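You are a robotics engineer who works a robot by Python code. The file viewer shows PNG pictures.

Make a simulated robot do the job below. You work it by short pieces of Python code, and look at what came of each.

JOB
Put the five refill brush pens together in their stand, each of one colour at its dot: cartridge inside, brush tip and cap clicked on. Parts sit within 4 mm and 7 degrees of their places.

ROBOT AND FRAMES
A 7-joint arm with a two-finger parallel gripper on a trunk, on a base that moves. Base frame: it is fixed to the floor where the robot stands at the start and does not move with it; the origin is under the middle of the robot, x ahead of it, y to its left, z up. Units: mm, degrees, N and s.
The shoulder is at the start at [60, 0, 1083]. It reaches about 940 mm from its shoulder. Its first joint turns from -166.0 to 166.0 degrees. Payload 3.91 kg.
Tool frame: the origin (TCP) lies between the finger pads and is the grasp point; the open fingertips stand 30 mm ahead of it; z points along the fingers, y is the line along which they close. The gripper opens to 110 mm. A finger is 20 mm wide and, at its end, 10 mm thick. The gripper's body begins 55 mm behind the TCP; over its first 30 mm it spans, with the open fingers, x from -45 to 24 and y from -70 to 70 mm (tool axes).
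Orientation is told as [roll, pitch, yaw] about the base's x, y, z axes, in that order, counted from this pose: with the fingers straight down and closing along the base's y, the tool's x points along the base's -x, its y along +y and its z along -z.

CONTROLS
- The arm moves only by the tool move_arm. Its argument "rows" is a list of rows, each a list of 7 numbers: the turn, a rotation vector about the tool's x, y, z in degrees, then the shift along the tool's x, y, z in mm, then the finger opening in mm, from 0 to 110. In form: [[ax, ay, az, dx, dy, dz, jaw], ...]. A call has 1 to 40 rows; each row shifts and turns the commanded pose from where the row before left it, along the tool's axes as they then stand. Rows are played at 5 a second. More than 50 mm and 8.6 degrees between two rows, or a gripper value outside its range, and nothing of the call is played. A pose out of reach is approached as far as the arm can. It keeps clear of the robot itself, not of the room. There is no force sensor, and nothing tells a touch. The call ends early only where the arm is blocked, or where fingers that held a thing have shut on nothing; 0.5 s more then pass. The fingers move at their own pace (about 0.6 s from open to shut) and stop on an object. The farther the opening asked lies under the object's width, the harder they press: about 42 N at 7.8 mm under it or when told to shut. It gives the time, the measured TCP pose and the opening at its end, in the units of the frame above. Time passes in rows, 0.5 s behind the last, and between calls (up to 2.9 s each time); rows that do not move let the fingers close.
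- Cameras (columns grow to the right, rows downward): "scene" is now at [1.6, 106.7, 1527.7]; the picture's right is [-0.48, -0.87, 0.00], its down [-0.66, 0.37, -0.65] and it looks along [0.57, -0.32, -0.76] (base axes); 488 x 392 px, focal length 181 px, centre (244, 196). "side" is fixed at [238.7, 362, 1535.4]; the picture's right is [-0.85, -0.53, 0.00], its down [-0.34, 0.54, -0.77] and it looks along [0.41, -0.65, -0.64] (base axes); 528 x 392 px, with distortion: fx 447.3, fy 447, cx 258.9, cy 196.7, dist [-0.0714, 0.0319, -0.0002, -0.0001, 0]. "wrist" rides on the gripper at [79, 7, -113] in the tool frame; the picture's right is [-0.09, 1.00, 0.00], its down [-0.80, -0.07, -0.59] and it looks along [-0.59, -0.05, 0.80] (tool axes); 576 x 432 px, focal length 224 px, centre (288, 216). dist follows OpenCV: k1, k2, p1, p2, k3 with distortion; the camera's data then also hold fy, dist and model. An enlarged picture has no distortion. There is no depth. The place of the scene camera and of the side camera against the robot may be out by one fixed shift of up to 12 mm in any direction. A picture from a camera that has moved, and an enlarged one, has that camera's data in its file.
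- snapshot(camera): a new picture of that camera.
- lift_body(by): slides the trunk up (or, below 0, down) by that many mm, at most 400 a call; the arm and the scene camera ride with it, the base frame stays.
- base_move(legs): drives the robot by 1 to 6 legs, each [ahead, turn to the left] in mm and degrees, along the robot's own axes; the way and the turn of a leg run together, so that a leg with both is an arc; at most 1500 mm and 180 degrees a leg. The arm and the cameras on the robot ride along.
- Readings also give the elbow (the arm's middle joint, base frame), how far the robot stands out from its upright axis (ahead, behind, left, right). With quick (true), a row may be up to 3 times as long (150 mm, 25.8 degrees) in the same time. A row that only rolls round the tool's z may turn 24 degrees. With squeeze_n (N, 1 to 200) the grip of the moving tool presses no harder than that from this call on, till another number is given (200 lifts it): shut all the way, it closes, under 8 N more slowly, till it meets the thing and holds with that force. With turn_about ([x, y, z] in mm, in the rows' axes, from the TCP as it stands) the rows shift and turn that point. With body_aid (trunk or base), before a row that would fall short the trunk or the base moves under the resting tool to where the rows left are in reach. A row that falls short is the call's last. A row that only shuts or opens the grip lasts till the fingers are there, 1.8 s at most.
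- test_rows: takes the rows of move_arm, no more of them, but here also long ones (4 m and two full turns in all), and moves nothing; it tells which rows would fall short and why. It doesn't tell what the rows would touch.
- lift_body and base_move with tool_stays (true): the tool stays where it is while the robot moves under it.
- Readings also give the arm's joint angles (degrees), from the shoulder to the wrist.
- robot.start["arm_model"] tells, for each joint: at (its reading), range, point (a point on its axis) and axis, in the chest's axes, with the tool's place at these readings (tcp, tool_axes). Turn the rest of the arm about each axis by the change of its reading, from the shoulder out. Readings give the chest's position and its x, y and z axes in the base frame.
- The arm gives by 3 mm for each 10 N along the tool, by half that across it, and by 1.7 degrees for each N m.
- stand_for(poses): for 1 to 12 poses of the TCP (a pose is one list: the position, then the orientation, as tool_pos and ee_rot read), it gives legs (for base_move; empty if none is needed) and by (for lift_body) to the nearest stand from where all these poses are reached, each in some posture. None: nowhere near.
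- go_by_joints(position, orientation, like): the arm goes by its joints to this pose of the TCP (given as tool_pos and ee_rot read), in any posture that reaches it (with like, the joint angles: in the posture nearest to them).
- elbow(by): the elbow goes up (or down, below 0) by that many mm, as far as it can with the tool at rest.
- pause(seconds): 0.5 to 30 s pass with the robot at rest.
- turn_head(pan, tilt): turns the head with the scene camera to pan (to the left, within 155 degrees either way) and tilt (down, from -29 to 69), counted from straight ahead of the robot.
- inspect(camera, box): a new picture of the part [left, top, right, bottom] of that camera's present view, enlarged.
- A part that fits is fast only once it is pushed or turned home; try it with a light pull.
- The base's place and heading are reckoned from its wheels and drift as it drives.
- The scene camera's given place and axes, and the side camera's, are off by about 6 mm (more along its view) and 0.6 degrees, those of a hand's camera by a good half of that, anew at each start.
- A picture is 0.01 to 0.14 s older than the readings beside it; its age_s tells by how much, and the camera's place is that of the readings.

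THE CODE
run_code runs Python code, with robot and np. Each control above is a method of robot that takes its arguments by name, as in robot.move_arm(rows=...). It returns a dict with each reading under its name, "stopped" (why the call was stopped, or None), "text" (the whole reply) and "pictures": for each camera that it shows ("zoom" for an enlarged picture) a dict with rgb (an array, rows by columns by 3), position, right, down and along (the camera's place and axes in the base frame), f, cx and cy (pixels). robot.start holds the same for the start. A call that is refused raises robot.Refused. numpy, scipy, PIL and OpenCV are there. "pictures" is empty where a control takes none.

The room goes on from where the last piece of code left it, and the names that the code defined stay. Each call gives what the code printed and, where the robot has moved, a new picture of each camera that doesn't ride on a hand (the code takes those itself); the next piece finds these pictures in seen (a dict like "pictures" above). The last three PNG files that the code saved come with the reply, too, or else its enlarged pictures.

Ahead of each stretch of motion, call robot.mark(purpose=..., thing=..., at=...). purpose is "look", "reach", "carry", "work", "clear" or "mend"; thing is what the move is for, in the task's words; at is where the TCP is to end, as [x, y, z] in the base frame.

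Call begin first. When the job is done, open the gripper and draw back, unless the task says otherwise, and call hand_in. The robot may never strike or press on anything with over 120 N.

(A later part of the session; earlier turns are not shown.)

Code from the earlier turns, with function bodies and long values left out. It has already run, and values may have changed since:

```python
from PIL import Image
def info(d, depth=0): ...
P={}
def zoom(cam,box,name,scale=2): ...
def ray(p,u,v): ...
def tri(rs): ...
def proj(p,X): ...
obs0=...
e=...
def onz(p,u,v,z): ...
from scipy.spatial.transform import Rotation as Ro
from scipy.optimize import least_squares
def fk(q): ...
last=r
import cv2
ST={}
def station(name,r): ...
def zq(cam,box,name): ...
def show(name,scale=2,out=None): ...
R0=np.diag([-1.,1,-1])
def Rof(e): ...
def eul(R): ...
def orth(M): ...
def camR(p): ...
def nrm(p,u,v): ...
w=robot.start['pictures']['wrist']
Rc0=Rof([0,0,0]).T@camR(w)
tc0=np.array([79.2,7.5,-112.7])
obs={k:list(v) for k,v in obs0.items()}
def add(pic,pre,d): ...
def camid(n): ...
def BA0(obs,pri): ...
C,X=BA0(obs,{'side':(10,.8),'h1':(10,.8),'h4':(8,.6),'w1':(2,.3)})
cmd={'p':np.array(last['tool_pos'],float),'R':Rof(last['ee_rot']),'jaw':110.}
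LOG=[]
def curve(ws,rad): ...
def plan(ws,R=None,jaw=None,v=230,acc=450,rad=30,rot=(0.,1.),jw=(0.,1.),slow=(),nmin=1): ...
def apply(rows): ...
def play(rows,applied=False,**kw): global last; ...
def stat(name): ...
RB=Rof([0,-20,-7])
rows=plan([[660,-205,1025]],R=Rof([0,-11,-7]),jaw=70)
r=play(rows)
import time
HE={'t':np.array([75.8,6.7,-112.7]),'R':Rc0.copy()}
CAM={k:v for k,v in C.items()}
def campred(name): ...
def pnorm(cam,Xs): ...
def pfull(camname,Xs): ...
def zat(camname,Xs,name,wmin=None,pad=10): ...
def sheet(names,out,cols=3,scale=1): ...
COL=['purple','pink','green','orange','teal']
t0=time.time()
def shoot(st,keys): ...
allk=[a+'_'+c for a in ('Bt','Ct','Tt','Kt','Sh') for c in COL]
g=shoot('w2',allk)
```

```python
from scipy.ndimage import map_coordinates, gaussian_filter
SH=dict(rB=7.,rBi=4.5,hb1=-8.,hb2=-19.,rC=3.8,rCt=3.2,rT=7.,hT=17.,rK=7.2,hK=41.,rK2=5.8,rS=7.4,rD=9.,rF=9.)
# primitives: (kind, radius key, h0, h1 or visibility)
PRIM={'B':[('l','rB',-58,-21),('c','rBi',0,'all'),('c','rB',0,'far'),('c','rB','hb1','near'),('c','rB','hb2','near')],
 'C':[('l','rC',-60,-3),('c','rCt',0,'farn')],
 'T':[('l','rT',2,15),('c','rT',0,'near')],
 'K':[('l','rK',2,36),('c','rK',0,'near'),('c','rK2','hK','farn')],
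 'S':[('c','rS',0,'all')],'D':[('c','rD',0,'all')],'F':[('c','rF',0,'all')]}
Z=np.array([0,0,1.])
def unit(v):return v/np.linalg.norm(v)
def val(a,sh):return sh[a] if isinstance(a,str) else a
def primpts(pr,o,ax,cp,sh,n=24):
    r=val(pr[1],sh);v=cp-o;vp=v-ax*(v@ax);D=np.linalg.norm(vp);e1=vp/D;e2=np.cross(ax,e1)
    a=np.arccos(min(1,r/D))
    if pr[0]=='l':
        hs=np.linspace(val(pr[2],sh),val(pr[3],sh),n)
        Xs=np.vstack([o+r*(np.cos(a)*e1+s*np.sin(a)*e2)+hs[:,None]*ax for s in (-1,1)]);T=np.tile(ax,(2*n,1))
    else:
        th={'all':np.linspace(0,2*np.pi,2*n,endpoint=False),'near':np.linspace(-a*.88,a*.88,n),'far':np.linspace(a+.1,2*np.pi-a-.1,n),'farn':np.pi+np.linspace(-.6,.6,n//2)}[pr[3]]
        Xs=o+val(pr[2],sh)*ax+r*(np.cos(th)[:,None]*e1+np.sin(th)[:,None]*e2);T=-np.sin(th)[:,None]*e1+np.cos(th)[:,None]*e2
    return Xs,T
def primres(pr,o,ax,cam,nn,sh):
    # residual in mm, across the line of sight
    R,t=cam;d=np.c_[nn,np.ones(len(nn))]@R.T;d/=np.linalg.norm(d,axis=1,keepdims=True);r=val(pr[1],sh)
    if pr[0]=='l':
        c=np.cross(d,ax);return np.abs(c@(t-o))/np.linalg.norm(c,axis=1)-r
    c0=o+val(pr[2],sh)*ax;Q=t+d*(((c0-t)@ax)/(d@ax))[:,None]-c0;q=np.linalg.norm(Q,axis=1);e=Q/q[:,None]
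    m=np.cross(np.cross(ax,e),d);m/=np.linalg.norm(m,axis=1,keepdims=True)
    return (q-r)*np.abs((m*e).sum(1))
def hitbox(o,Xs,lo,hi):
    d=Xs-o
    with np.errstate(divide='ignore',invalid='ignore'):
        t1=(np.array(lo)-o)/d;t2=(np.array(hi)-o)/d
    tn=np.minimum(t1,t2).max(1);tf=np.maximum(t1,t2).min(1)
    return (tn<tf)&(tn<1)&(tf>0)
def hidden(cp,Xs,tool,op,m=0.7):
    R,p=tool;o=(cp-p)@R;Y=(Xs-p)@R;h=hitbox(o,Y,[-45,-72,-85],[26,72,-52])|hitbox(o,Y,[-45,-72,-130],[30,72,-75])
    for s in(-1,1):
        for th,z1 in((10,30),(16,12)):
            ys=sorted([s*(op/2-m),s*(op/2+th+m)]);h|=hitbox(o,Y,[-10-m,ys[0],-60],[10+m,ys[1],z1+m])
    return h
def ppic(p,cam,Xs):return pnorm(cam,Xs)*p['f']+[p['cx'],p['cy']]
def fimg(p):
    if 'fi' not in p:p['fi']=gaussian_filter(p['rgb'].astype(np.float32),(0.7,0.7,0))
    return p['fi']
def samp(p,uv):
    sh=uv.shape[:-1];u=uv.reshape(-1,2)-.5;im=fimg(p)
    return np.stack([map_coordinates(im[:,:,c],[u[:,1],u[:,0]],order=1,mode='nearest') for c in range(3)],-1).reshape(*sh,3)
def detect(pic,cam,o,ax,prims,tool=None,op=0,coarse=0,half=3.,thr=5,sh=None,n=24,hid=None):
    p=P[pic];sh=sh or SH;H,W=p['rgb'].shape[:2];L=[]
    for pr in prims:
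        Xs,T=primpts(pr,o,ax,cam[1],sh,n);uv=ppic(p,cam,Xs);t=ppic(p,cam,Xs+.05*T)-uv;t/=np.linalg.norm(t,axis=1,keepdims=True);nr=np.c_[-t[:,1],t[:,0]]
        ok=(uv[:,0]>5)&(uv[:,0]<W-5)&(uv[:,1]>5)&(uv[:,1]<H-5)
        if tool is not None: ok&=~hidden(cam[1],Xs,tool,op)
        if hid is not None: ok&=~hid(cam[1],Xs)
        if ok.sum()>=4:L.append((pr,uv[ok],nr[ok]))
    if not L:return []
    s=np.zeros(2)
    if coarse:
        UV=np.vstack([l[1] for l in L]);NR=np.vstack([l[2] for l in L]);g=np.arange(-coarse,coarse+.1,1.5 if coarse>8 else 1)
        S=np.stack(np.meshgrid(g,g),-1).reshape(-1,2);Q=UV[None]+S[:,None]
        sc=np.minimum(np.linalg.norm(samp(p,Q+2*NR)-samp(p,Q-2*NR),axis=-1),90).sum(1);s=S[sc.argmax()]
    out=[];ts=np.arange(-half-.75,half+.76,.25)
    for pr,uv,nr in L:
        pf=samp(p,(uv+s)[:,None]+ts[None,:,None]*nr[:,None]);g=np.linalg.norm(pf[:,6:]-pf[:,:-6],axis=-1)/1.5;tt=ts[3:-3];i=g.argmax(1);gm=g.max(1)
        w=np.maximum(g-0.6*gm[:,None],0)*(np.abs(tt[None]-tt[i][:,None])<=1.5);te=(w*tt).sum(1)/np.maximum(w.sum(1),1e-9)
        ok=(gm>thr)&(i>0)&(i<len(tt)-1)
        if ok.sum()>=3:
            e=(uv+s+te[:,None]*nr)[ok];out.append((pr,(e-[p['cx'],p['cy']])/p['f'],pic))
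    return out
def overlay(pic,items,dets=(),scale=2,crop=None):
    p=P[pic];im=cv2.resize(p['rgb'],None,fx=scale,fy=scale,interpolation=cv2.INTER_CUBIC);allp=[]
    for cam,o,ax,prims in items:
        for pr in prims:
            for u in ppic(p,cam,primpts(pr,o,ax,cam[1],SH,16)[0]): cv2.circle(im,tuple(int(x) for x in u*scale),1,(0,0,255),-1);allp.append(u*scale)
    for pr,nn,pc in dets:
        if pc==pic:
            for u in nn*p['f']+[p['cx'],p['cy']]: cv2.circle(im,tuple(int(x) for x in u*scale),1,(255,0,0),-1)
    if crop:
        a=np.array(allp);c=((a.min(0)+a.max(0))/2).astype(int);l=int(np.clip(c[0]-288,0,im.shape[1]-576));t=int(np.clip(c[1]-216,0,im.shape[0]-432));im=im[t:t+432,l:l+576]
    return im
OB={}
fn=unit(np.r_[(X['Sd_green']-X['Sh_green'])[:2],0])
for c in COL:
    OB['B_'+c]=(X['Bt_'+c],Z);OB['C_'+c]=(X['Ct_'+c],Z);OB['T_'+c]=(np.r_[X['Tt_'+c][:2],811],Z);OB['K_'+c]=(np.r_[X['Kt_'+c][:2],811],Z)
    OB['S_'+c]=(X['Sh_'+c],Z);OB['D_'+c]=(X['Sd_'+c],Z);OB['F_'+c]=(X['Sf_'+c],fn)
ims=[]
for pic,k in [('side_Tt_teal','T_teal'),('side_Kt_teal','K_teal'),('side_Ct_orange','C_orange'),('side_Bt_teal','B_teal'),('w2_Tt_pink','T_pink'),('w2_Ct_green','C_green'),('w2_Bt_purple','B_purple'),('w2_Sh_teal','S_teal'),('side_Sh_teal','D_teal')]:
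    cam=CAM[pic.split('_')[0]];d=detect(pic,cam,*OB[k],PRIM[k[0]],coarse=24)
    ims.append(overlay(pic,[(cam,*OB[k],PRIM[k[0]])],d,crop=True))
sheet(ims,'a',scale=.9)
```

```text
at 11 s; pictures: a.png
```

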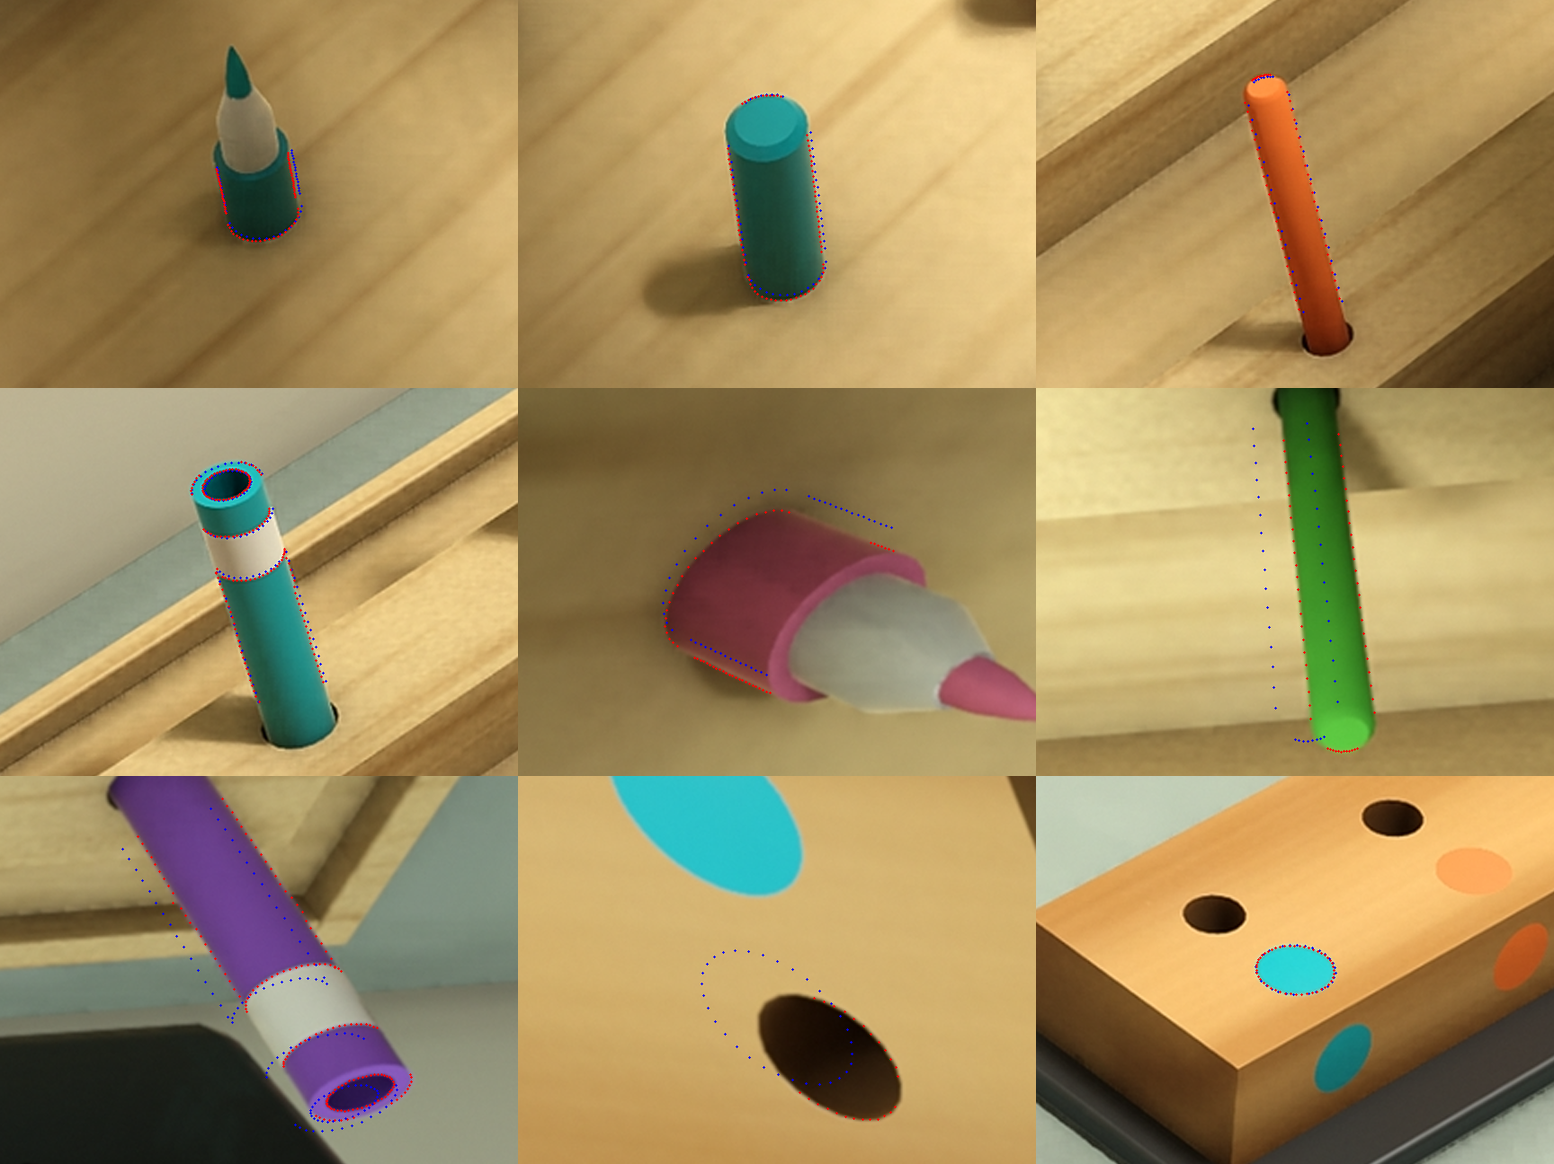

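```python
def solve(V,terms,free,iters=10,cov=False):
    free=[k for k in free if any(k in t[0] for t in terms)];idx={};n=0
    for k in free: V[k]=np.array(V[k],float);idx[k]=n;n+=len(V[k])
    for it in range(iters):
        Hm=np.eye(n)*1e-6;g=np.zeros(n)
        for keys,fn_,rob,wt in terms:
            ks=[k for k in keys if k in idx]
            if not ks:continue
            r=fn_(V);cols=[];ii=[]
            for k in ks:
                for j in range(len(V[k])):
                    V[k][j]+=1e-4;cols.append((fn_(V)-r)/1e-4);V[k][j]-=1e-4;ii.append(idx[k]+j)
            J=np.array(cols).T;c=max(1.5,30/2.5**it)
            w=(1/(1+(r/c)**2) if rob else np.ones(len(r)))*wt
            Hm[np.ix_(ii,ii)]+=J.T@(J*w[:,None]);g[ii]+=J.T@(w*r)
        dx=-np.linalg.solve(Hm,g)
        for k in free:V[k]=V[k]+dx[idx[k]:idx[k]+len(V[k])]
        if it>4 and np.abs(dx).max()<2e-3:break
    sd=np.sqrt(np.diag(np.linalg.inv(Hm)));return {k:sd[idx[k]:idx[k]+len(V[k])] for k in free}
def rod(v):return cv2.Rodrigues(np.radians(np.array(v,float)))[0]
V={k:np.array([v],float) for k,v in SH.items()};CREF={}
class ShV:
    def __init__(s,V):s.V=V
    def __getitem__(s,k):return s.V[k][0]
def newcam(name,cam):CREF[name]=(cam[0].copy(),cam[1].copy());V['cam_'+name]=np.zeros(6);CAM[name]=cam
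def gcam(V,name):v=V['cam_'+name];return rod(v[3:])@CREF[name][0],CREF[name][1]+v[:3]
def ghe(V):return rod(V['he'][3:])@Rc0,tc0+V['he'][:3]
V['he']=np.array([-3.4,-.8,0,0,0,0.])
for a in 'BCTK':
    V['z'+a]=np.array([OB[a+'_pink'][0][2]])
    for c in COL:V[a+'_'+c]=OB[a+'_'+c][0][:2].copy()
V['stand']=np.r_[X['Sh_green'],-18.9];V['sgeo']=np.array([57.3,26.8,43.5,-15.]);
def gobj(V,k):
    a,c=k.split('_')
    if a in 'BCTK':return np.r_[V[k],V['zK' if a=='T' else 'z'+a]],Z
    s=V['stand'];g=V['sgeo'];y=np.radians(s[3]);n=np.array([np.cos(y),np.sin(y),0]);l=np.array([-n[1],n[0],0]);o=s[:3]+l*g[0]*(COL.index(c)-2)
    return (o,Z) if a=='S' else (o-n*g[1]+Z*V['dz'][0],Z) if a=='D' else (o-n*g[2]+Z*g[3],-n)
V['dz']=np.array([0.1])
def okeys(k):return [k,'zK' if k[0]=='T' else 'z'+k[0]] if k[0] in 'BCTK' else ['stand','sgeo','dz']
def eterm(camf,ckeys,objf,ok,det,sig=0.4,neff=8):
    pr,nn,pic=det;cam=camf(V);o,ax=objf(V);sc=P[pic]['f']/((o-cam[1])@cam[0][:,2])/sig
    return (ckeys+ok+[a for a in pr[1:] if isinstance(a,str) and a in SH],lambda V:primres(pr,*objf(V),camf(V),nn,ShV(V))*sc,True,min(1,neff/len(nn)))
DET={}
def toolof(st):
    R,t=CAM[st];Rh,th=ghe(V);Rt=R@Rh.T;return Rt,t-Rt@th
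def bestpic(st,k,pics=None):
    o,ax=gobj(V,k);best=None
    for n in pics or [n for n in P if n.startswith(st+'_')]:
        p=P[n];uv=np.vstack([ppic(p,CAM[st],primpts(pr,o,ax,CAM[st][1],SH,6)[0]) for pr in PRIM[k[0]]]);H,W=p['rgb'].shape[:2]
        if (o-CAM[st][1])@CAM[st][0][:,2]>20 and uv.min()>4 and uv[:,0].max()<W-4 and uv[:,1].max()<H-4 and p['f']>600 and (best is None or p['f']>P[best]['f']):best=n
    return best
def detall(st,keys,coarse,pics=None,half=3):
    for k in keys:
        n=bestpic(st,k,pics)
        if n is None:continue
        kw=dict(tool=toolof(st),op=ST[st]['opening']) if st[0]=='w' else {}
        DET[st,k]=detect(n,CAM[st],*gobj(V,k),PRIM[k[0]],coarse=coarse,half=half,**kw)
FING=[('w1_fl',797,60,-54.9,1),('w1_fl',881,320,-54.9,-1),('w1_fr',149,50,54.9,1),('w1_fr',111,325,54.9,-1)]
V['fing']=np.array([9.3,0,30.])
def fres(V):
    R,t=ghe(V);r=[]
    for n,u,v,y,s in FING:r+=list(ppic(P[n],(R,t),np.array([s*V['fing'][0],y+np.sign(y)*V['fing'][1],V['fing'][2]]))[0]-[(u+.5)/2,(v+.5)/2])
    return np.r_[r,V['fing'][1]/.3,(V['fing'][2]-30)/.5]
def poseres(st):
    s=ST[st];Rr=Rof(s['ee_rot']);pr=np.array(s['tool_pos'])
    def f(V):
        R,t=gcam(V,st);Rh,th=ghe(V);Rt=R@Rh.T
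        return np.r_[(t-Rt@th-pr)/1.0,np.degrees(cv2.Rodrigues(Rt@Rr.T)[0].ravel())/.15]
    return f
def sync():
    for k in SH:SH[k]=V[k][0]
    for n in CREF:CAM[n]=gcam(V,n)
    HE['R'],HE['t']=ghe(V)
def allterms(sts=None):
    T=[]
    for (st,k),ds in DET.items():
        if sts and st not in sts:continue
        for d in ds:T.append(eterm(lambda V,st=st:gcam(V,st),['cam_'+st],lambda V,k=k:gobj(V,k),okeys(k),d,sig=.6 if d[0][0]=='l' else .4))
    for st in CREF:
        if sts and st not in sts:continue
        if st[0]=='w':T.append((['cam_'+st,'he'],poseres(st),False,1))
        else:T.append((['cam_'+st],lambda V,st=st:V['cam_'+st]/[15,15,15,1,1,1],False,1))
    T.append((['he'],lambda V:V['he']/[3,3,3,.35,.35,.35],False,1));T.append((['he','fing'],fres,False,1))
    return T
ALL=[a+'_'+c for a in 'BCTKSDF' for c in COL]
for st in ('side','h4','w1','w2'):newcam(st,CAM[st])
detall('side',[k for k in ALL if k!='C_teal'],5);detall('side',['C_teal'],5,['s2']);detall('h4',ALL,3,['h4'],half=2);detall('w1',ALL,4,half=2)
detall('w2',[k for k in ALL if k[0] in 'CT' and k!='C_pink']+['B_purple'],24)
t0=time.time()
solve(V,allterms(['w2']),['cam_w2']);sync()
detall('w2',ALL,12)
sd=solve(V,allterms(),list(V));sync()
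detall('side',[k for k in ALL if k!='C_teal'],0);detall('w2',ALL,0);detall('w1',ALL,0,half=2);detall('h4',ALL,0,['h4'],half=2)
sd=solve(V,allterms(),list(V));sync()
print(time.time()-t0)
for k in sd:print(k,V[k],sd[k])
for st in('w1','w2'):print(st,poseres(st)(V)*[1,1,1,.15,.15,.15])
```

```text
4.611095190048218
rB [6.82] [0.03]
rBi [4.6] [0.03]
hb1 [-8.2] [0.06]
hb2 [-20.25] [0.09]
rC [3.93] [0.02]
rCt [2.99] [0.2]
rT [6.78] [0.03]
rK [7.03] [0.03]
hK [41.34] [0.27]
rK2 [6.88] [0.2]
rS [7.12] [0.03]
rD [8.9] [0.03]
rF [8.9] [0.04]
he [-3.2  -1.5  -0.38 -0.21 -0.07  0.02] [0.49 0.36 0.9  0.1  0.11 0.08]
zB [899.63] [1.47]
B_purple [909.28  24.34] [1.98 1.52]
B_pink [ 881.06 -212.77] [1.77 1.08]
B_green [ 871.69 -291.82] [1.72 1.01]
B_orange [ 890.54 -133.77] [1.83 1.19]
B_teal [899.87 -54.68] [1.9  1.35]
zC [905.34] [1.45]
C_purple [800.68  37.2 ] [1.72 1.47]
C_pink [ 781.85 -120.96] [1.55 1.11]
C_green [ 772.4  -200.01] [1.48 0.97]
C_orange [791.29 -41.88] [1.63 1.28]
C_teal [ 763.   -278.92] [1.43 0.89]
T_purple [ 673.2  -108.05] [1.32 1.06]
T_pink [692.05  50.25] [1.5  1.44]
T_green [ 663.77 -187.03] [1.25 0.91]
T_orange [ 654.48 -266.02] [1.2  0.81]
T_teal [682.62 -28.93] [1.41 1.24]
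zK [807.5] [1.66]
K_purple [607.86  60.11] [1.37 1.45]
K_pink [ 570.4  -256.18] [1.04 0.78]
K_green [ 579.73 -177.11] [1.1  0.89]
K_orange [589.16 -98.01] [1.18 1.05]
K_teal [598.45 -18.9 ] [1.26 1.24]
stand [ 583.93 -533.11  838.99  -18.53] [1.09 0.96 1.58 0.11]
sgeo [ 57.77  26.91  44.05 -14.88] [0.18 0.1  0.14 0.09]
dz [0.32] [0.05]
fing [ 9.32  0.08 29.98] [0.08 0.29 0.49]
cam_side [ 2.1   3.04 -0.5  -0.12  0.16  0.25] [1.82 2.41 1.61 0.02 0.05 0.11]
cam_h4 [ 0.6   5.5  -1.19 -0.33 -0.02  0.12] [1.55 1.73 1.65 0.05 0.06 0.12]
cam_w1 [ 3.55 -1.94  1.04 -0.1   0.12  0.33] [1.03 1.   1.16 0.03 0.08 0.11]
cam_w2 [-1.22 -1.95 -0.53  0.22 -0.16  0.08] [1.06 0.87 1.14 0.02 0.06 0.11]
w1 [ 0.71  1.11  0.77 -0.04  0.09 -0.01]
w2 [-0.72 -1.15 -0.76  0.02 -0.07  0.07]
at 11 s; pictures: none, as the robot has not moved
```

```python
ORD={'B':['purple','teal','orange','pink','green'],'C':['purple','orange','pink','green','teal'],'T':['pink','teal','purple','green','orange'],'K':['purple','teal','orange','green','pink']}
def priors():
    T=[(['sgeo'],lambda V:(V['sgeo'][:1]-58)/.01,False,1)]
    for a in 'BCTK':
        k1,k2=a+'_'+ORD[a][0],a+'_'+ORD[a][4]
        T.append(([k1,k2],lambda V,k1=k1,k2=k2:np.array([np.linalg.norm(V[k1]-V[k2])-320])/.15,False,1))
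    return T
sd=solve(V,allterms()+priors(),list(V));sync()
print(gobj(V,'B_purple')[0],V['stand'],V['sgeo'],V['zK'],V['zC'])
def bgrasp(c): return gobj(V,'B_'+c)[0]-[0,0,15]-RB@[0,0,10]
G=bgrasp('purple');print(G)
robot.mark(purpose='reach',thing='purple pen barrel',at=G.round().tolist())
r=play(plan([G+[0,0,90],G+[0,0,58]],R=RB,jaw=36,rad=60))
def wstation(st,keys,coarse=20):
    stat(st);newcam(st,campred(st))
    for k in keys:
        o,ax=gobj(V,k);pp={'B':[o,o-70*Z],'C':[o,o-70*Z],'T':[o,o+47*Z],'K':[o,o+43*Z]}.get(k[0],[o+[9,9,0],o-[9,9,0]])
        if bestpic(st,k) is None or k[0] in 'BCTK':zat(st,pp,st+'_'+k,pad=10)
    detall(st,keys,coarse);solve(V,allterms([st]),['cam_'+st]);sync()
    detall(st,keys,2);sd=solve(V,allterms([st]),['cam_'+st]);sync()
    Rt,pt=toolof(st);print(st,'vis-cmd',pt-cmd['p'],'rot',eul(Rt),'vis-read',pt-ST[st]['tool_pos'],'sd',sd['cam_'+st])
wstation('w3',['B_purple','B_teal','B_orange','B_pink','C_purple','C_orange','C_pink'])
show('w3_full')
sheet([overlay(DET['w3',k][0][2],[(CAM['w3'],*gobj(V,k),PRIM[k[0]])],DET['w3',k],scale=1) for k in ['B_purple','B_teal','B_orange','B_pink'] if DET.get(('w3',k))],'a',cols=2)
```

```text
[911.78  25.96 898.37] [ 584.72 -533.93  837.51  -18.55] [ 58.    27.03  44.24 -14.96] [805.76] [904.14]
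[908.38  26.37 892.76]
t 13.6 n 11 cmd [908.38  26.37 950.76] [ -0. -20.  -7.] read-cmd [ 0.42  2.43 -0.26] [-0.2, -19.8, -7.1] open 35.9 stopped None
w3 vis-cmd [-0.28  1.01  0.5 ] rot [ -0.26 -19.8   -7.12] vis-read [-0.69 -1.41  0.76] sd [0.12 0.08 0.12 0.02 0.05 0.02]
at 14 s; pictures: scene, side, w3_full.png, a.png
```

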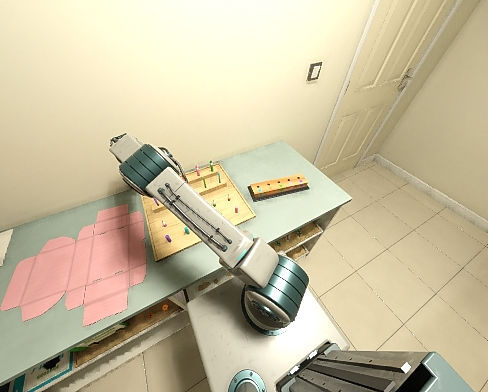

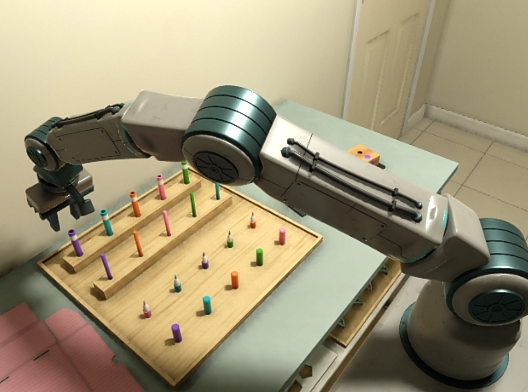

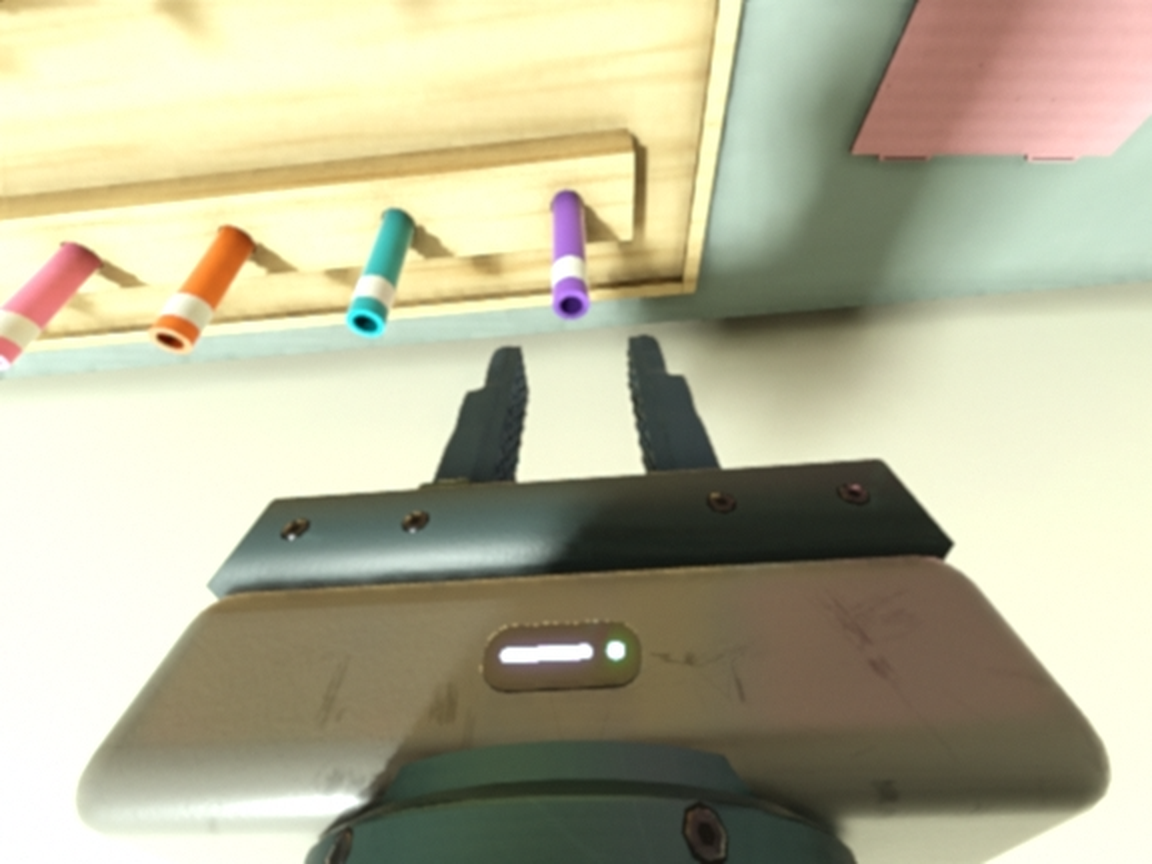

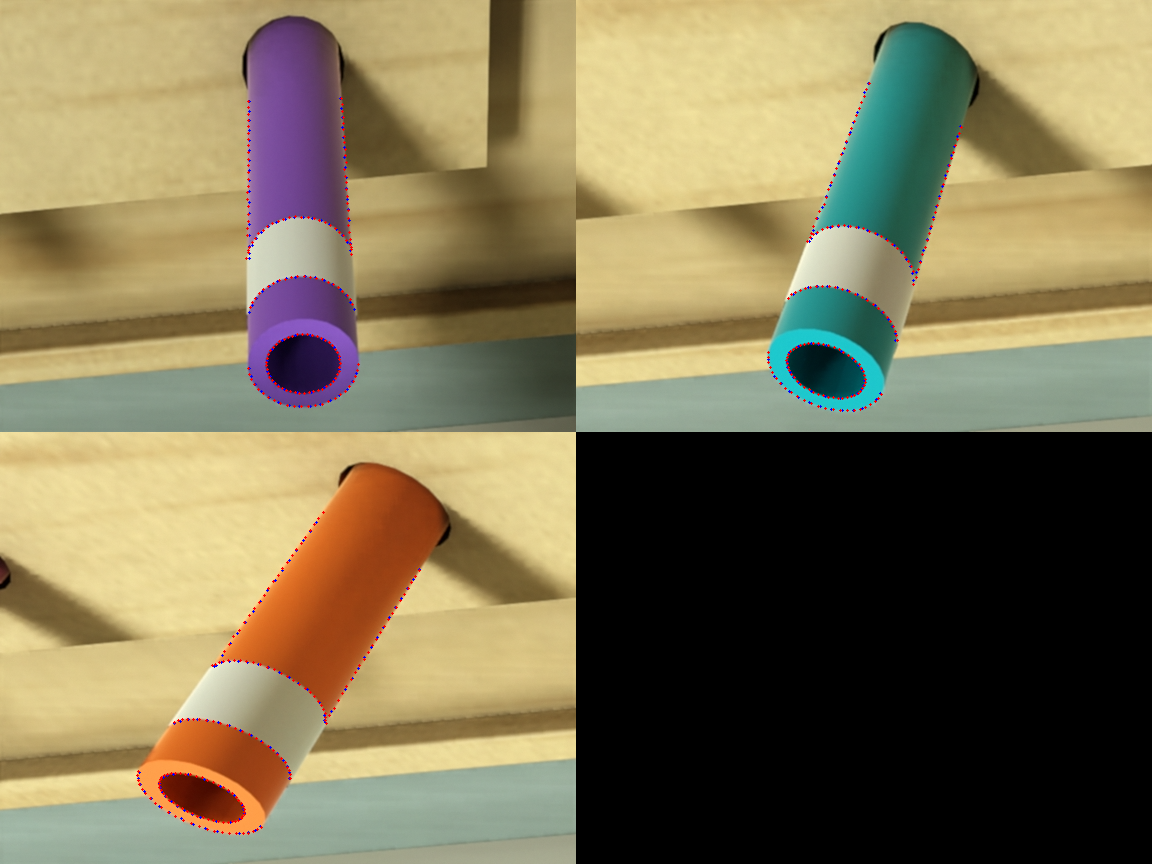

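```python
def refit(pr=True):
    sd=solve(V,allterms()+priors(),list(V),iters=7);sync()
    if pr:
        print({k:round(float(v),2) for k,v in SH.items()});print('he',V['he'],'stand',V['stand'],'z',V['zB'],V['zC'],V['zK'])
        for st in CREF:
            if st[0]=='w':
                Rt,pt=toolof(st);print(st,'vis-read',poseres(st)(V)*[1,1,1,.15,.15,.15],'vis-cmd',(pt-ST[st]['cp'],np.degrees(Ro.from_matrix(Rt@ST[st]['cR'].T).as_rotvec())) if 'cp' in ST[st] else '')
refit()
zq('wrist',[240,158,336,230],'w3_fing')
im=cv2.resize((255*(P['w3_fing']['rgb']/255.)**0.6).astype(np.uint8),None,fx=2,fy=2,interpolation=cv2.INTER_CUBIC)
for s in(-1,1):
    for x in(-9.3,9.3):
        u=ppic(P['w3_fing'],ghe(V),np.array([x,s*17.95,30]))[0]*2;cv2.circle(im,tuple(int(a) for a in u),2,(255,0,0),-1);print(u)
Image.fromarray(im).save('a.png')
print(last['text'])
```

```text
{'rB': 6.92, 'rBi': 4.65, 'hb1': -8.15, 'hb2': -20.28, 'rC': 3.94, 'rCt': 2.96, 'rT': 6.82, 'hT': 17.0, 'rK': 7.07, 'hK': 41.52, 'rK2': 6.93, 'rS': 7.15, 'rD': 8.94, 'rF': 8.93}
he [-3.17 -1.46 -0.3  -0.19 -0.09  0.02] stand [ 585.09 -533.49  837.29  -18.52] z [898.13] [903.91] [805.55]
w1 vis-read [ 0.41  0.75  0.67 -0.02  0.09  0.02] vis-cmd 
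w2 vis-read [ 0.13 -0.05 -1.16  0.04 -0.08  0.09] vis-cmd (array([-1.67,  1.45,  0.04]), array([ 0.06,  0.12, -0.21]))
w3 vis-read [-0.54 -0.76  0.48 -0.06  0.   -0.03] vis-cmd (array([-0.12,  1.66,  0.21]), array([-0.22,  0.22, -0.19]))
[304.14 455.23]
[256.94 180.63]
[884.82 410.78]
[878.63 129.82]
clock: 13.6
tool_pos: [908.8, 28.8, 950.5]
ee_rot: [-0.2, -19.8, -7.1]
opening: 35.9
joint angles: [-29.2, 58.9, -20.7, 57.3, 14.2, 47.4, 13.6]
elbow: [504.6, 1.7, 1249.4]
joints allow a turn about the tool's z of: [180.0, -210.0]
trunk travel left (down, up): [-528.0, 82.0]
robot x, y, heading: [124.9, -108.6, -6.6]
stands out: [786.0, 258.0, 285.0, 258.0]
chest position: [124.0, -110.6, 1082.8]
chest axes: [[0.9933, -0.1157, -0.0001], [0.1157, 0.9933, -0.0003], [0.0002, 0.0002, 1.0]]
head pan, tilt: [-29.0, 49.3]
at 14 s; pictures: a.png
```

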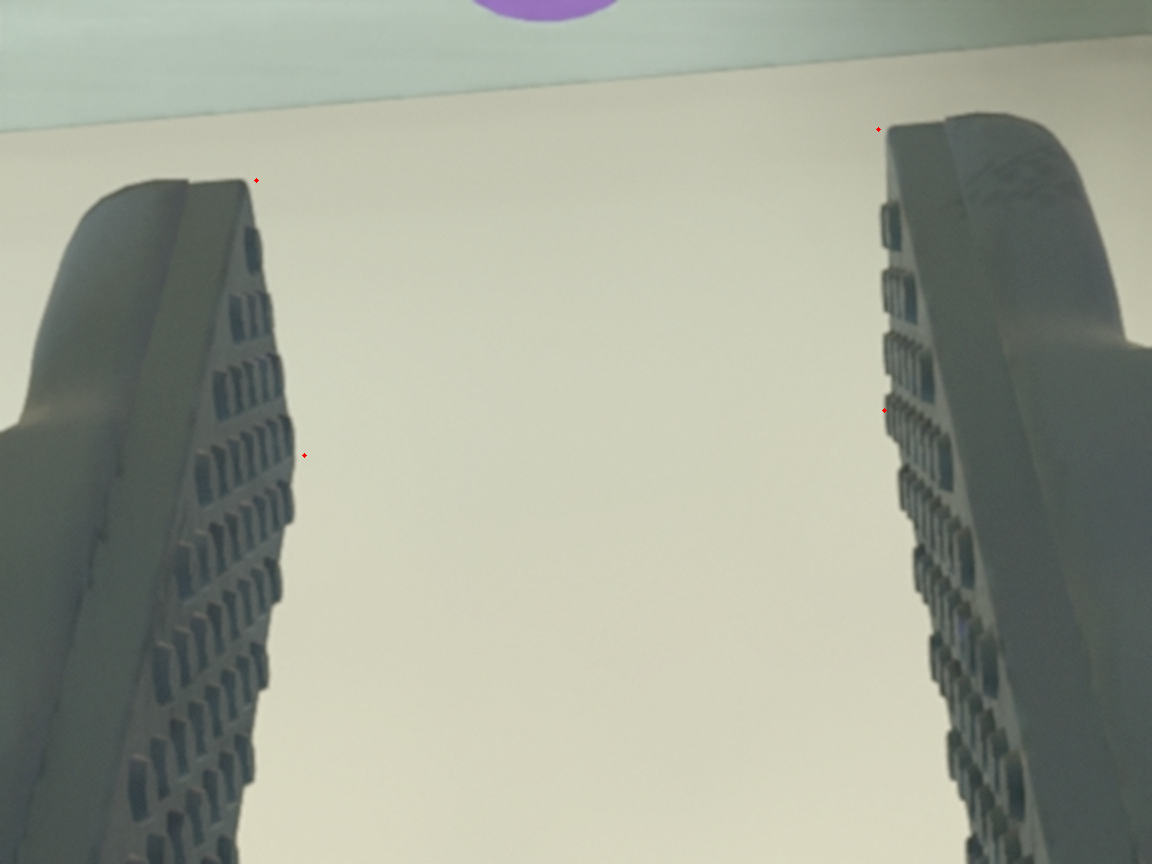

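```python
FING+= [('w3_fing',247.5,180,-17.95,1),('w3_fing',886.5,126.5,17.95,1)]
refit();print(V['fing'])
OFF={}
def setoff(st):
    Rt,pt=toolof(st);OFF['p']=pt-ST[st]['cp'];OFF['R']=Rt@ST[st]['cR'].T
setoff('w3')
G=bgrasp('purple')
rows=plan([G-OFF['p']],R=OFF['R'].T@RB,jaw=26,v=120);rows.append([0,0,0,0,0,0,0])
r=play(rows,squeeze_n=25)
wstation('w4',['B_teal','B_orange'])
show('w4_full')
o=gobj(V,'B_purple')[0];zat('w4',[o,o-75*Z],'w4_held',pad=14)
Image.fromarray(overlay('w4_held',[(CAM['w4'],o,Z,PRIM['B'])])).save('a.png')
```

```text
{'rB': 6.92, 'rBi': 4.65, 'hb1': -8.15, 'hb2': -20.28, 'rC': 3.94, 'rCt': 2.96, 'rT': 6.82, 'hT': 17.0, 'rK': 7.06, 'hK': 41.53, 'rK2': 6.92, 'rS': 7.15, 'rD': 8.94, 'rF': 8.93}
he [-2.47 -1.39 -1.63 -0.2  -0.08  0.02] stand [ 584.2  -533.32  838.44  -18.51] z [899.27] [905.06] [806.7]
w1 vis-read [ 0.27  0.74  0.54 -0.02  0.1   0.03] vis-cmd 
w2 vis-read [ 0.13 -0.05 -1.17  0.04 -0.08  0.09] vis-cmd (array([-1.67,  1.45,  0.03]), array([ 0.06,  0.12, -0.21]))
w3 vis-read [-0.4  -0.76  0.61 -0.07 -0.   -0.02] vis-cmd (array([0.02, 1.67, 0.35]), array([-0.23,  0.22, -0.19]))
[ 9.43  0.61 30.04]
t 15.9 n 5 cmd [907.53  25.52 893.32] [  0.27 -20.19  -6.91] read-cmd [ 0.47  1.58 -0.52] [0.3, -20.0, -6.8] open 13.6 stopped None
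w4 vis-cmd [-1.05  1.43  0.85] rot [  0.33 -20.05  -6.86] vis-read [-1.53 -0.15  1.37] sd [0.16 0.07 0.18 0.03 0.05 0.04]
at 16 s; pictures: scene, side, w4_full.png, a.png
```

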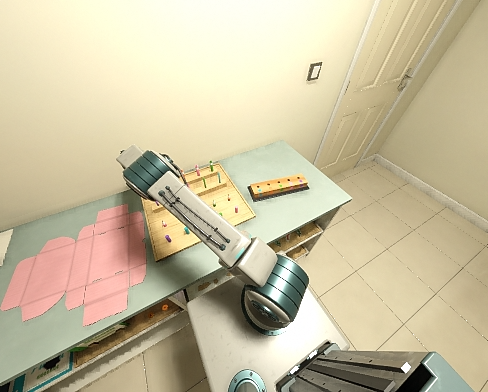

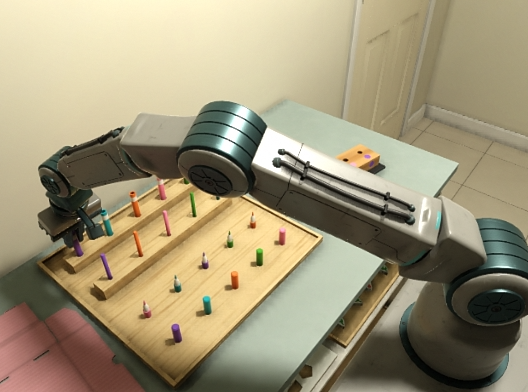

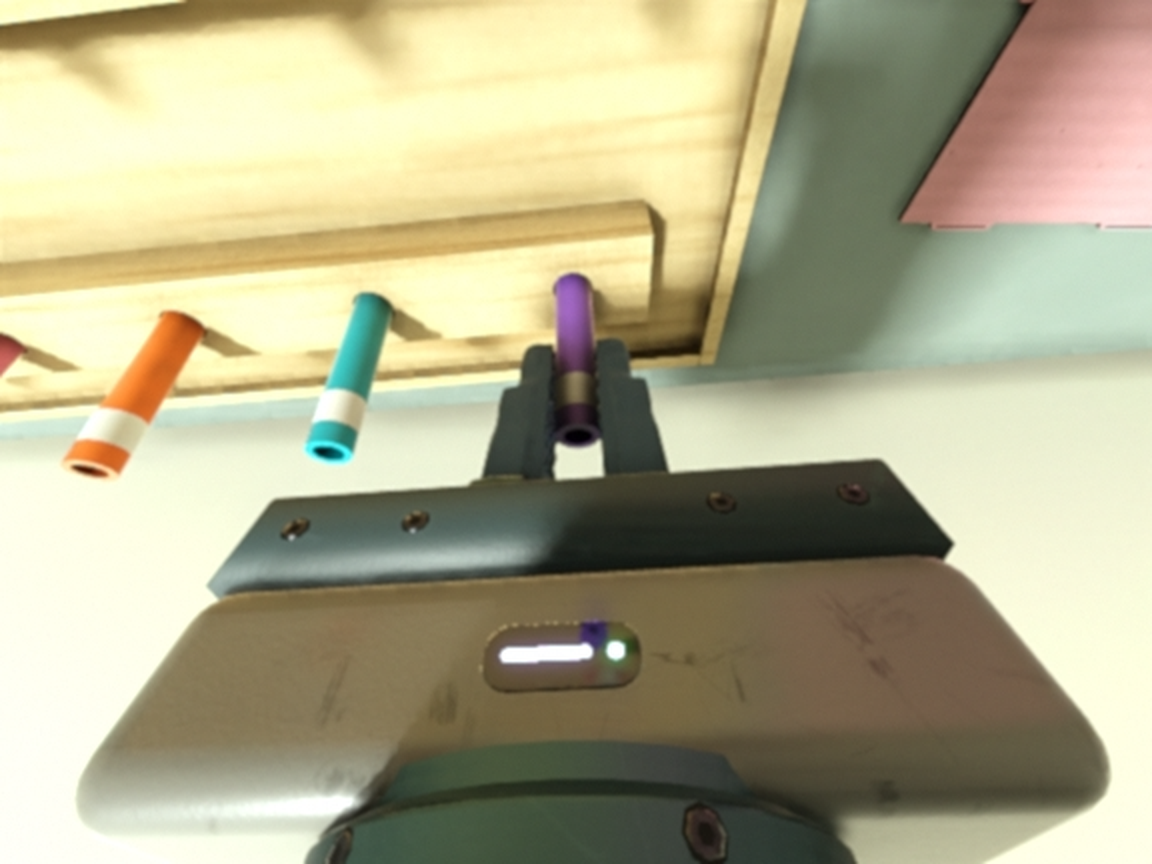

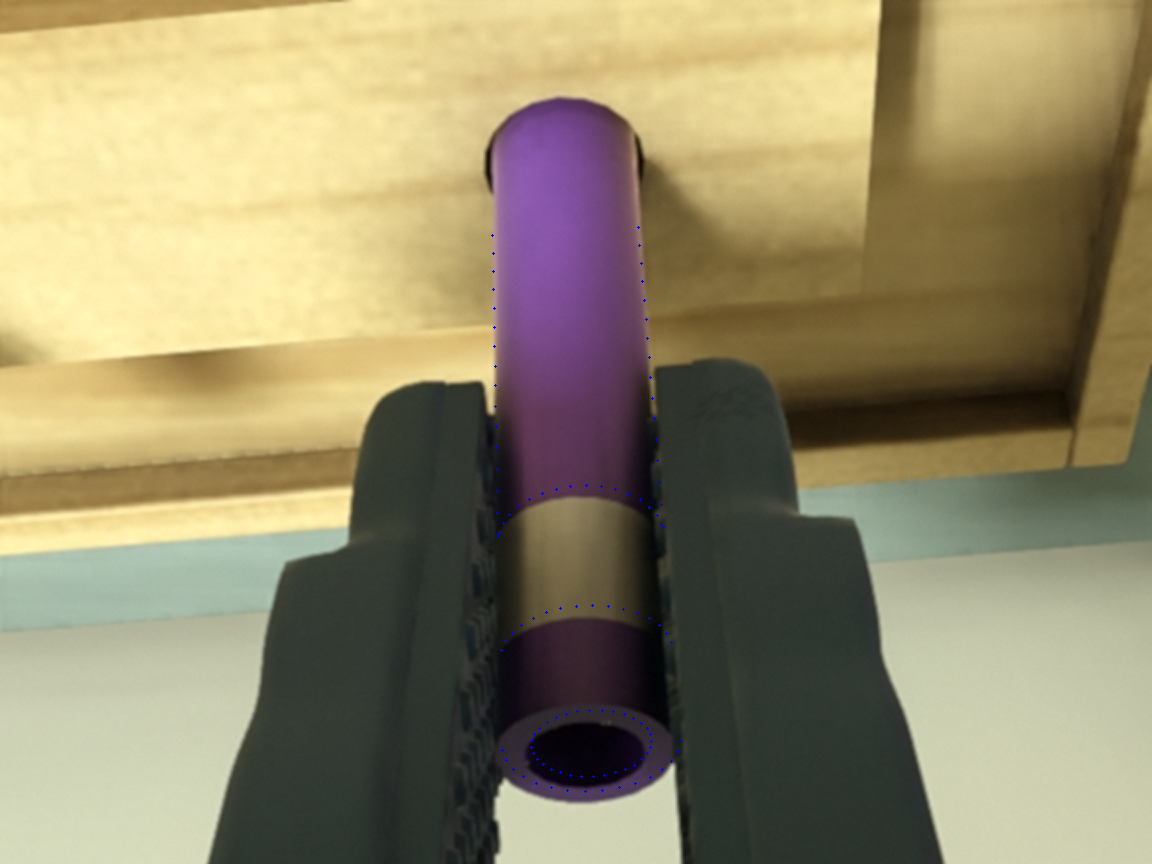

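```python
def fitobj(views,o,ax,prims,coarse=8,prior=None,wy=None,sh=None,halfs=(3,2.5)):
    # views: (pic, cam, tool or None, opening); 5-dof fit of one round part
    e1=unit(np.cross([0,1.,0],ax));e2=np.cross(ax,e1);W={k:np.array([v]) for k,v in (sh or SH).items()};W['x']=np.zeros(5)
    f=lambda W:(o+W['x'][:3],unit(ax+np.radians(W['x'][3])*e1+np.radians(W['x'][4])*e2))
    for it,hf in enumerate(halfs):
        T=[];D=[]
        for v in views:
            pic,cam,tool,op=v[:4]
            ds=detect(pic,cam,*f(W),v[4] if len(v)>4 and v[4] else prims,tool=tool,op=op,coarse=coarse if it==0 else 0,half=hf,thr=3.5,sh=sh,hid=v[5] if len(v)>5 else None);D+=ds
            T+=[eterm(lambda W,cam=cam:cam,[],f,['x'],d,sig=.6 if d[0][0]=='l' else .4) for d in ds]
        T.append((['x'],lambda W:W['x']/(prior if prior is not None else [5,5,5,5,5]),False,1))
        sd=solve(W,T,['x'])
    return (*f(W),D,sd['x'])
TI=(np.eye(3),np.zeros(3))
Rt,pt=toolof('w4');o_t=Rt.T@(gobj(V,'B_purple')[0]-pt);a_t=Rt.T@Z
o1,a1,D,sd=fitobj([('w4_held',ghe(V),TI,13.6)],o_t,a_t,PRIM['B'])
print(o_t,o1,'world shift',Rt@(o1-o_t),'tilt',np.degrees(Rt@a1),sd)
HELD={'o':o1,'a':a1}
hole=gobj(V,'S_purple')[0]
tgt=hole+[0,0,92+24]-RB@o1
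robot.mark(purpose='carry',thing='purple pen barrel',at=(tgt-[0,0,55]).round().tolist())
p0=cmd['p'].copy();e=tgt-OFF['p']
mid=np.r_[e[:2]+0.25*(p0[:2]-e[:2]),p0[2]+125]
r=play(plan([p0+[0,0,130],mid,e+[0,0,25],e],R=RB,rad=[70,80,20],rot=(.2,.9),slow=[(0,25,90)]))
print(r['joint angles'])
SK=[a+'_'+c for a in 'SDF' for c in COL]
wstation('w5',[k for k in SK if k!='S_purple'])
show('w5_full')
Rt,pt=toolof('w5');zat('w5',[pt+Rt@o1,hole-[10,0,0]],'w5_held',pad=12);show('w5_held')
zat('side',[pt+Rt@o1,hole],'x5',pad=8);show('x5')
```

```text
Traceback (most recent call last):
  File "code18", line 17, in <module>
    o1,a1,D,sd=fitobj([('w4_held',ghe(V),TI,13.6)],o_t,a_t,PRIM['B'])
               ~~~~~~^^^^^^^^^^^^^^^^^^^^^^^^^^^^^^^^^^^^^^^^^^^^^^^^
  File "code18", line 11, in fitobj
    T+=[eterm(lambda W,cam=cam:cam,[],f,['x'],d,sig=.6 if d[0][0]=='l' else .4) for d in ds]
        ~~~~~^^^^^^^^^^^^^^^^^^^^^^^^^^^^^^^^^^^^^^^^^^^^^^^^^^^^^^^^^^^^^^^^^^
  File "code14", line 42, in eterm
    pr,nn,pic=det;cam=camf(V);o,ax=objf(V);sc=P[pic]['f']/((o-cam[1])@cam[0][:,2])/sig
                                   ~~~~^^^
  File "code18", line 5, in <lambda>
    f=lambda W:(o+W['x'][:3],unit(ax+np.radians(W['x'][3])*e1+np.radians(W['x'][4])*e2))
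                  ~^^^^^
KeyError: 'x'
at 16 s; pictures: none, as the robot has not moved
```

```python
def eterm(camf,ckeys,objf,ok,det,sig=0.4,neff=8):
    W=dict(V);W['x']=np.zeros(5)
    pr,nn,pic=det;cam=camf(W);o,ax=objf(W);sc=P[pic]['f']/((o-cam[1])@cam[0][:,2])/sig
    return (ckeys+ok+[a for a in pr[1:] if isinstance(a,str) and a in SH],lambda V:primres(pr,*objf(V),camf(V),nn,ShV(V))*sc,True,min(1,neff/len(nn)))
o1,a1,D,sd=fitobj([('w4_held',ghe(V),TI,13.6)],o_t,a_t,PRIM['B'])
print(o_t,o1,'world shift',Rt@(o1-o_t),'tilt',np.degrees(Rt@a1),sd)
assert np.linalg.norm(o1-o_t)<3
HELD={'o':o1,'a':a1}
hole=gobj(V,'S_purple')[0]
tgt=hole+[0,0,92+24]-RB@o1
robot.mark(purpose='carry',thing='purple pen barrel',at=(tgt-[0,0,55]).round().tolist())
p0=cmd['p'].copy();e=tgt-OFF['p']
mid=np.r_[e[:2]+0.25*(p0[:2]-e[:2]),p0[2]+125]
r=play(plan([p0+[0,0,135],mid,e+[0,0,25],e],R=RB,rad=[70,80,20],rot=(.2,.9),slow=[(0,25,90)]))
print(r['joint angles'])
SK=[a+'_'+c for a in 'SDF' for c in COL]
wstation('w5',[k for k in SK if k!='S_purple'])
show('w5_full')
Rt,pt=toolof('w5');zat('w5',[pt+Rt@o1,hole-[10,0,0]],'w5_held',pad=12);show('w5_held')
zat('side',[pt+Rt@o1,hole],'x5',pad=8);show('x5')
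```

```text
[-5.93  0.38 -3.26] [-6.69 -0.22 -3.71] world shift [ 0.48 -0.66  0.68] tilt [ 0.13 -0.85 57.29] [0.11 0.03 0.15 0.19 0.06]
t 21.1 n 23 cmd [ 542.4  -644.16  948.32] [ -0. -20.  -7.] read-cmd [-1.8   2.56 -0.22] [0.0, -19.7, -7.3] open 13.6 stopped None
[48.4, 44.7, -8.9, 83.8, 32.6, 44.3, -75.7]
w5 vis-cmd [-1.42  1.6  -0.48] rot [ -0.01 -19.84  -7.23] vis-read [ 0.38 -0.96 -0.26] sd [0.13 0.09 0.11 0.02 0.04 0.01]
at 21 s; pictures: scene, side, w5_full.png, w5_held.png, x5.png
```

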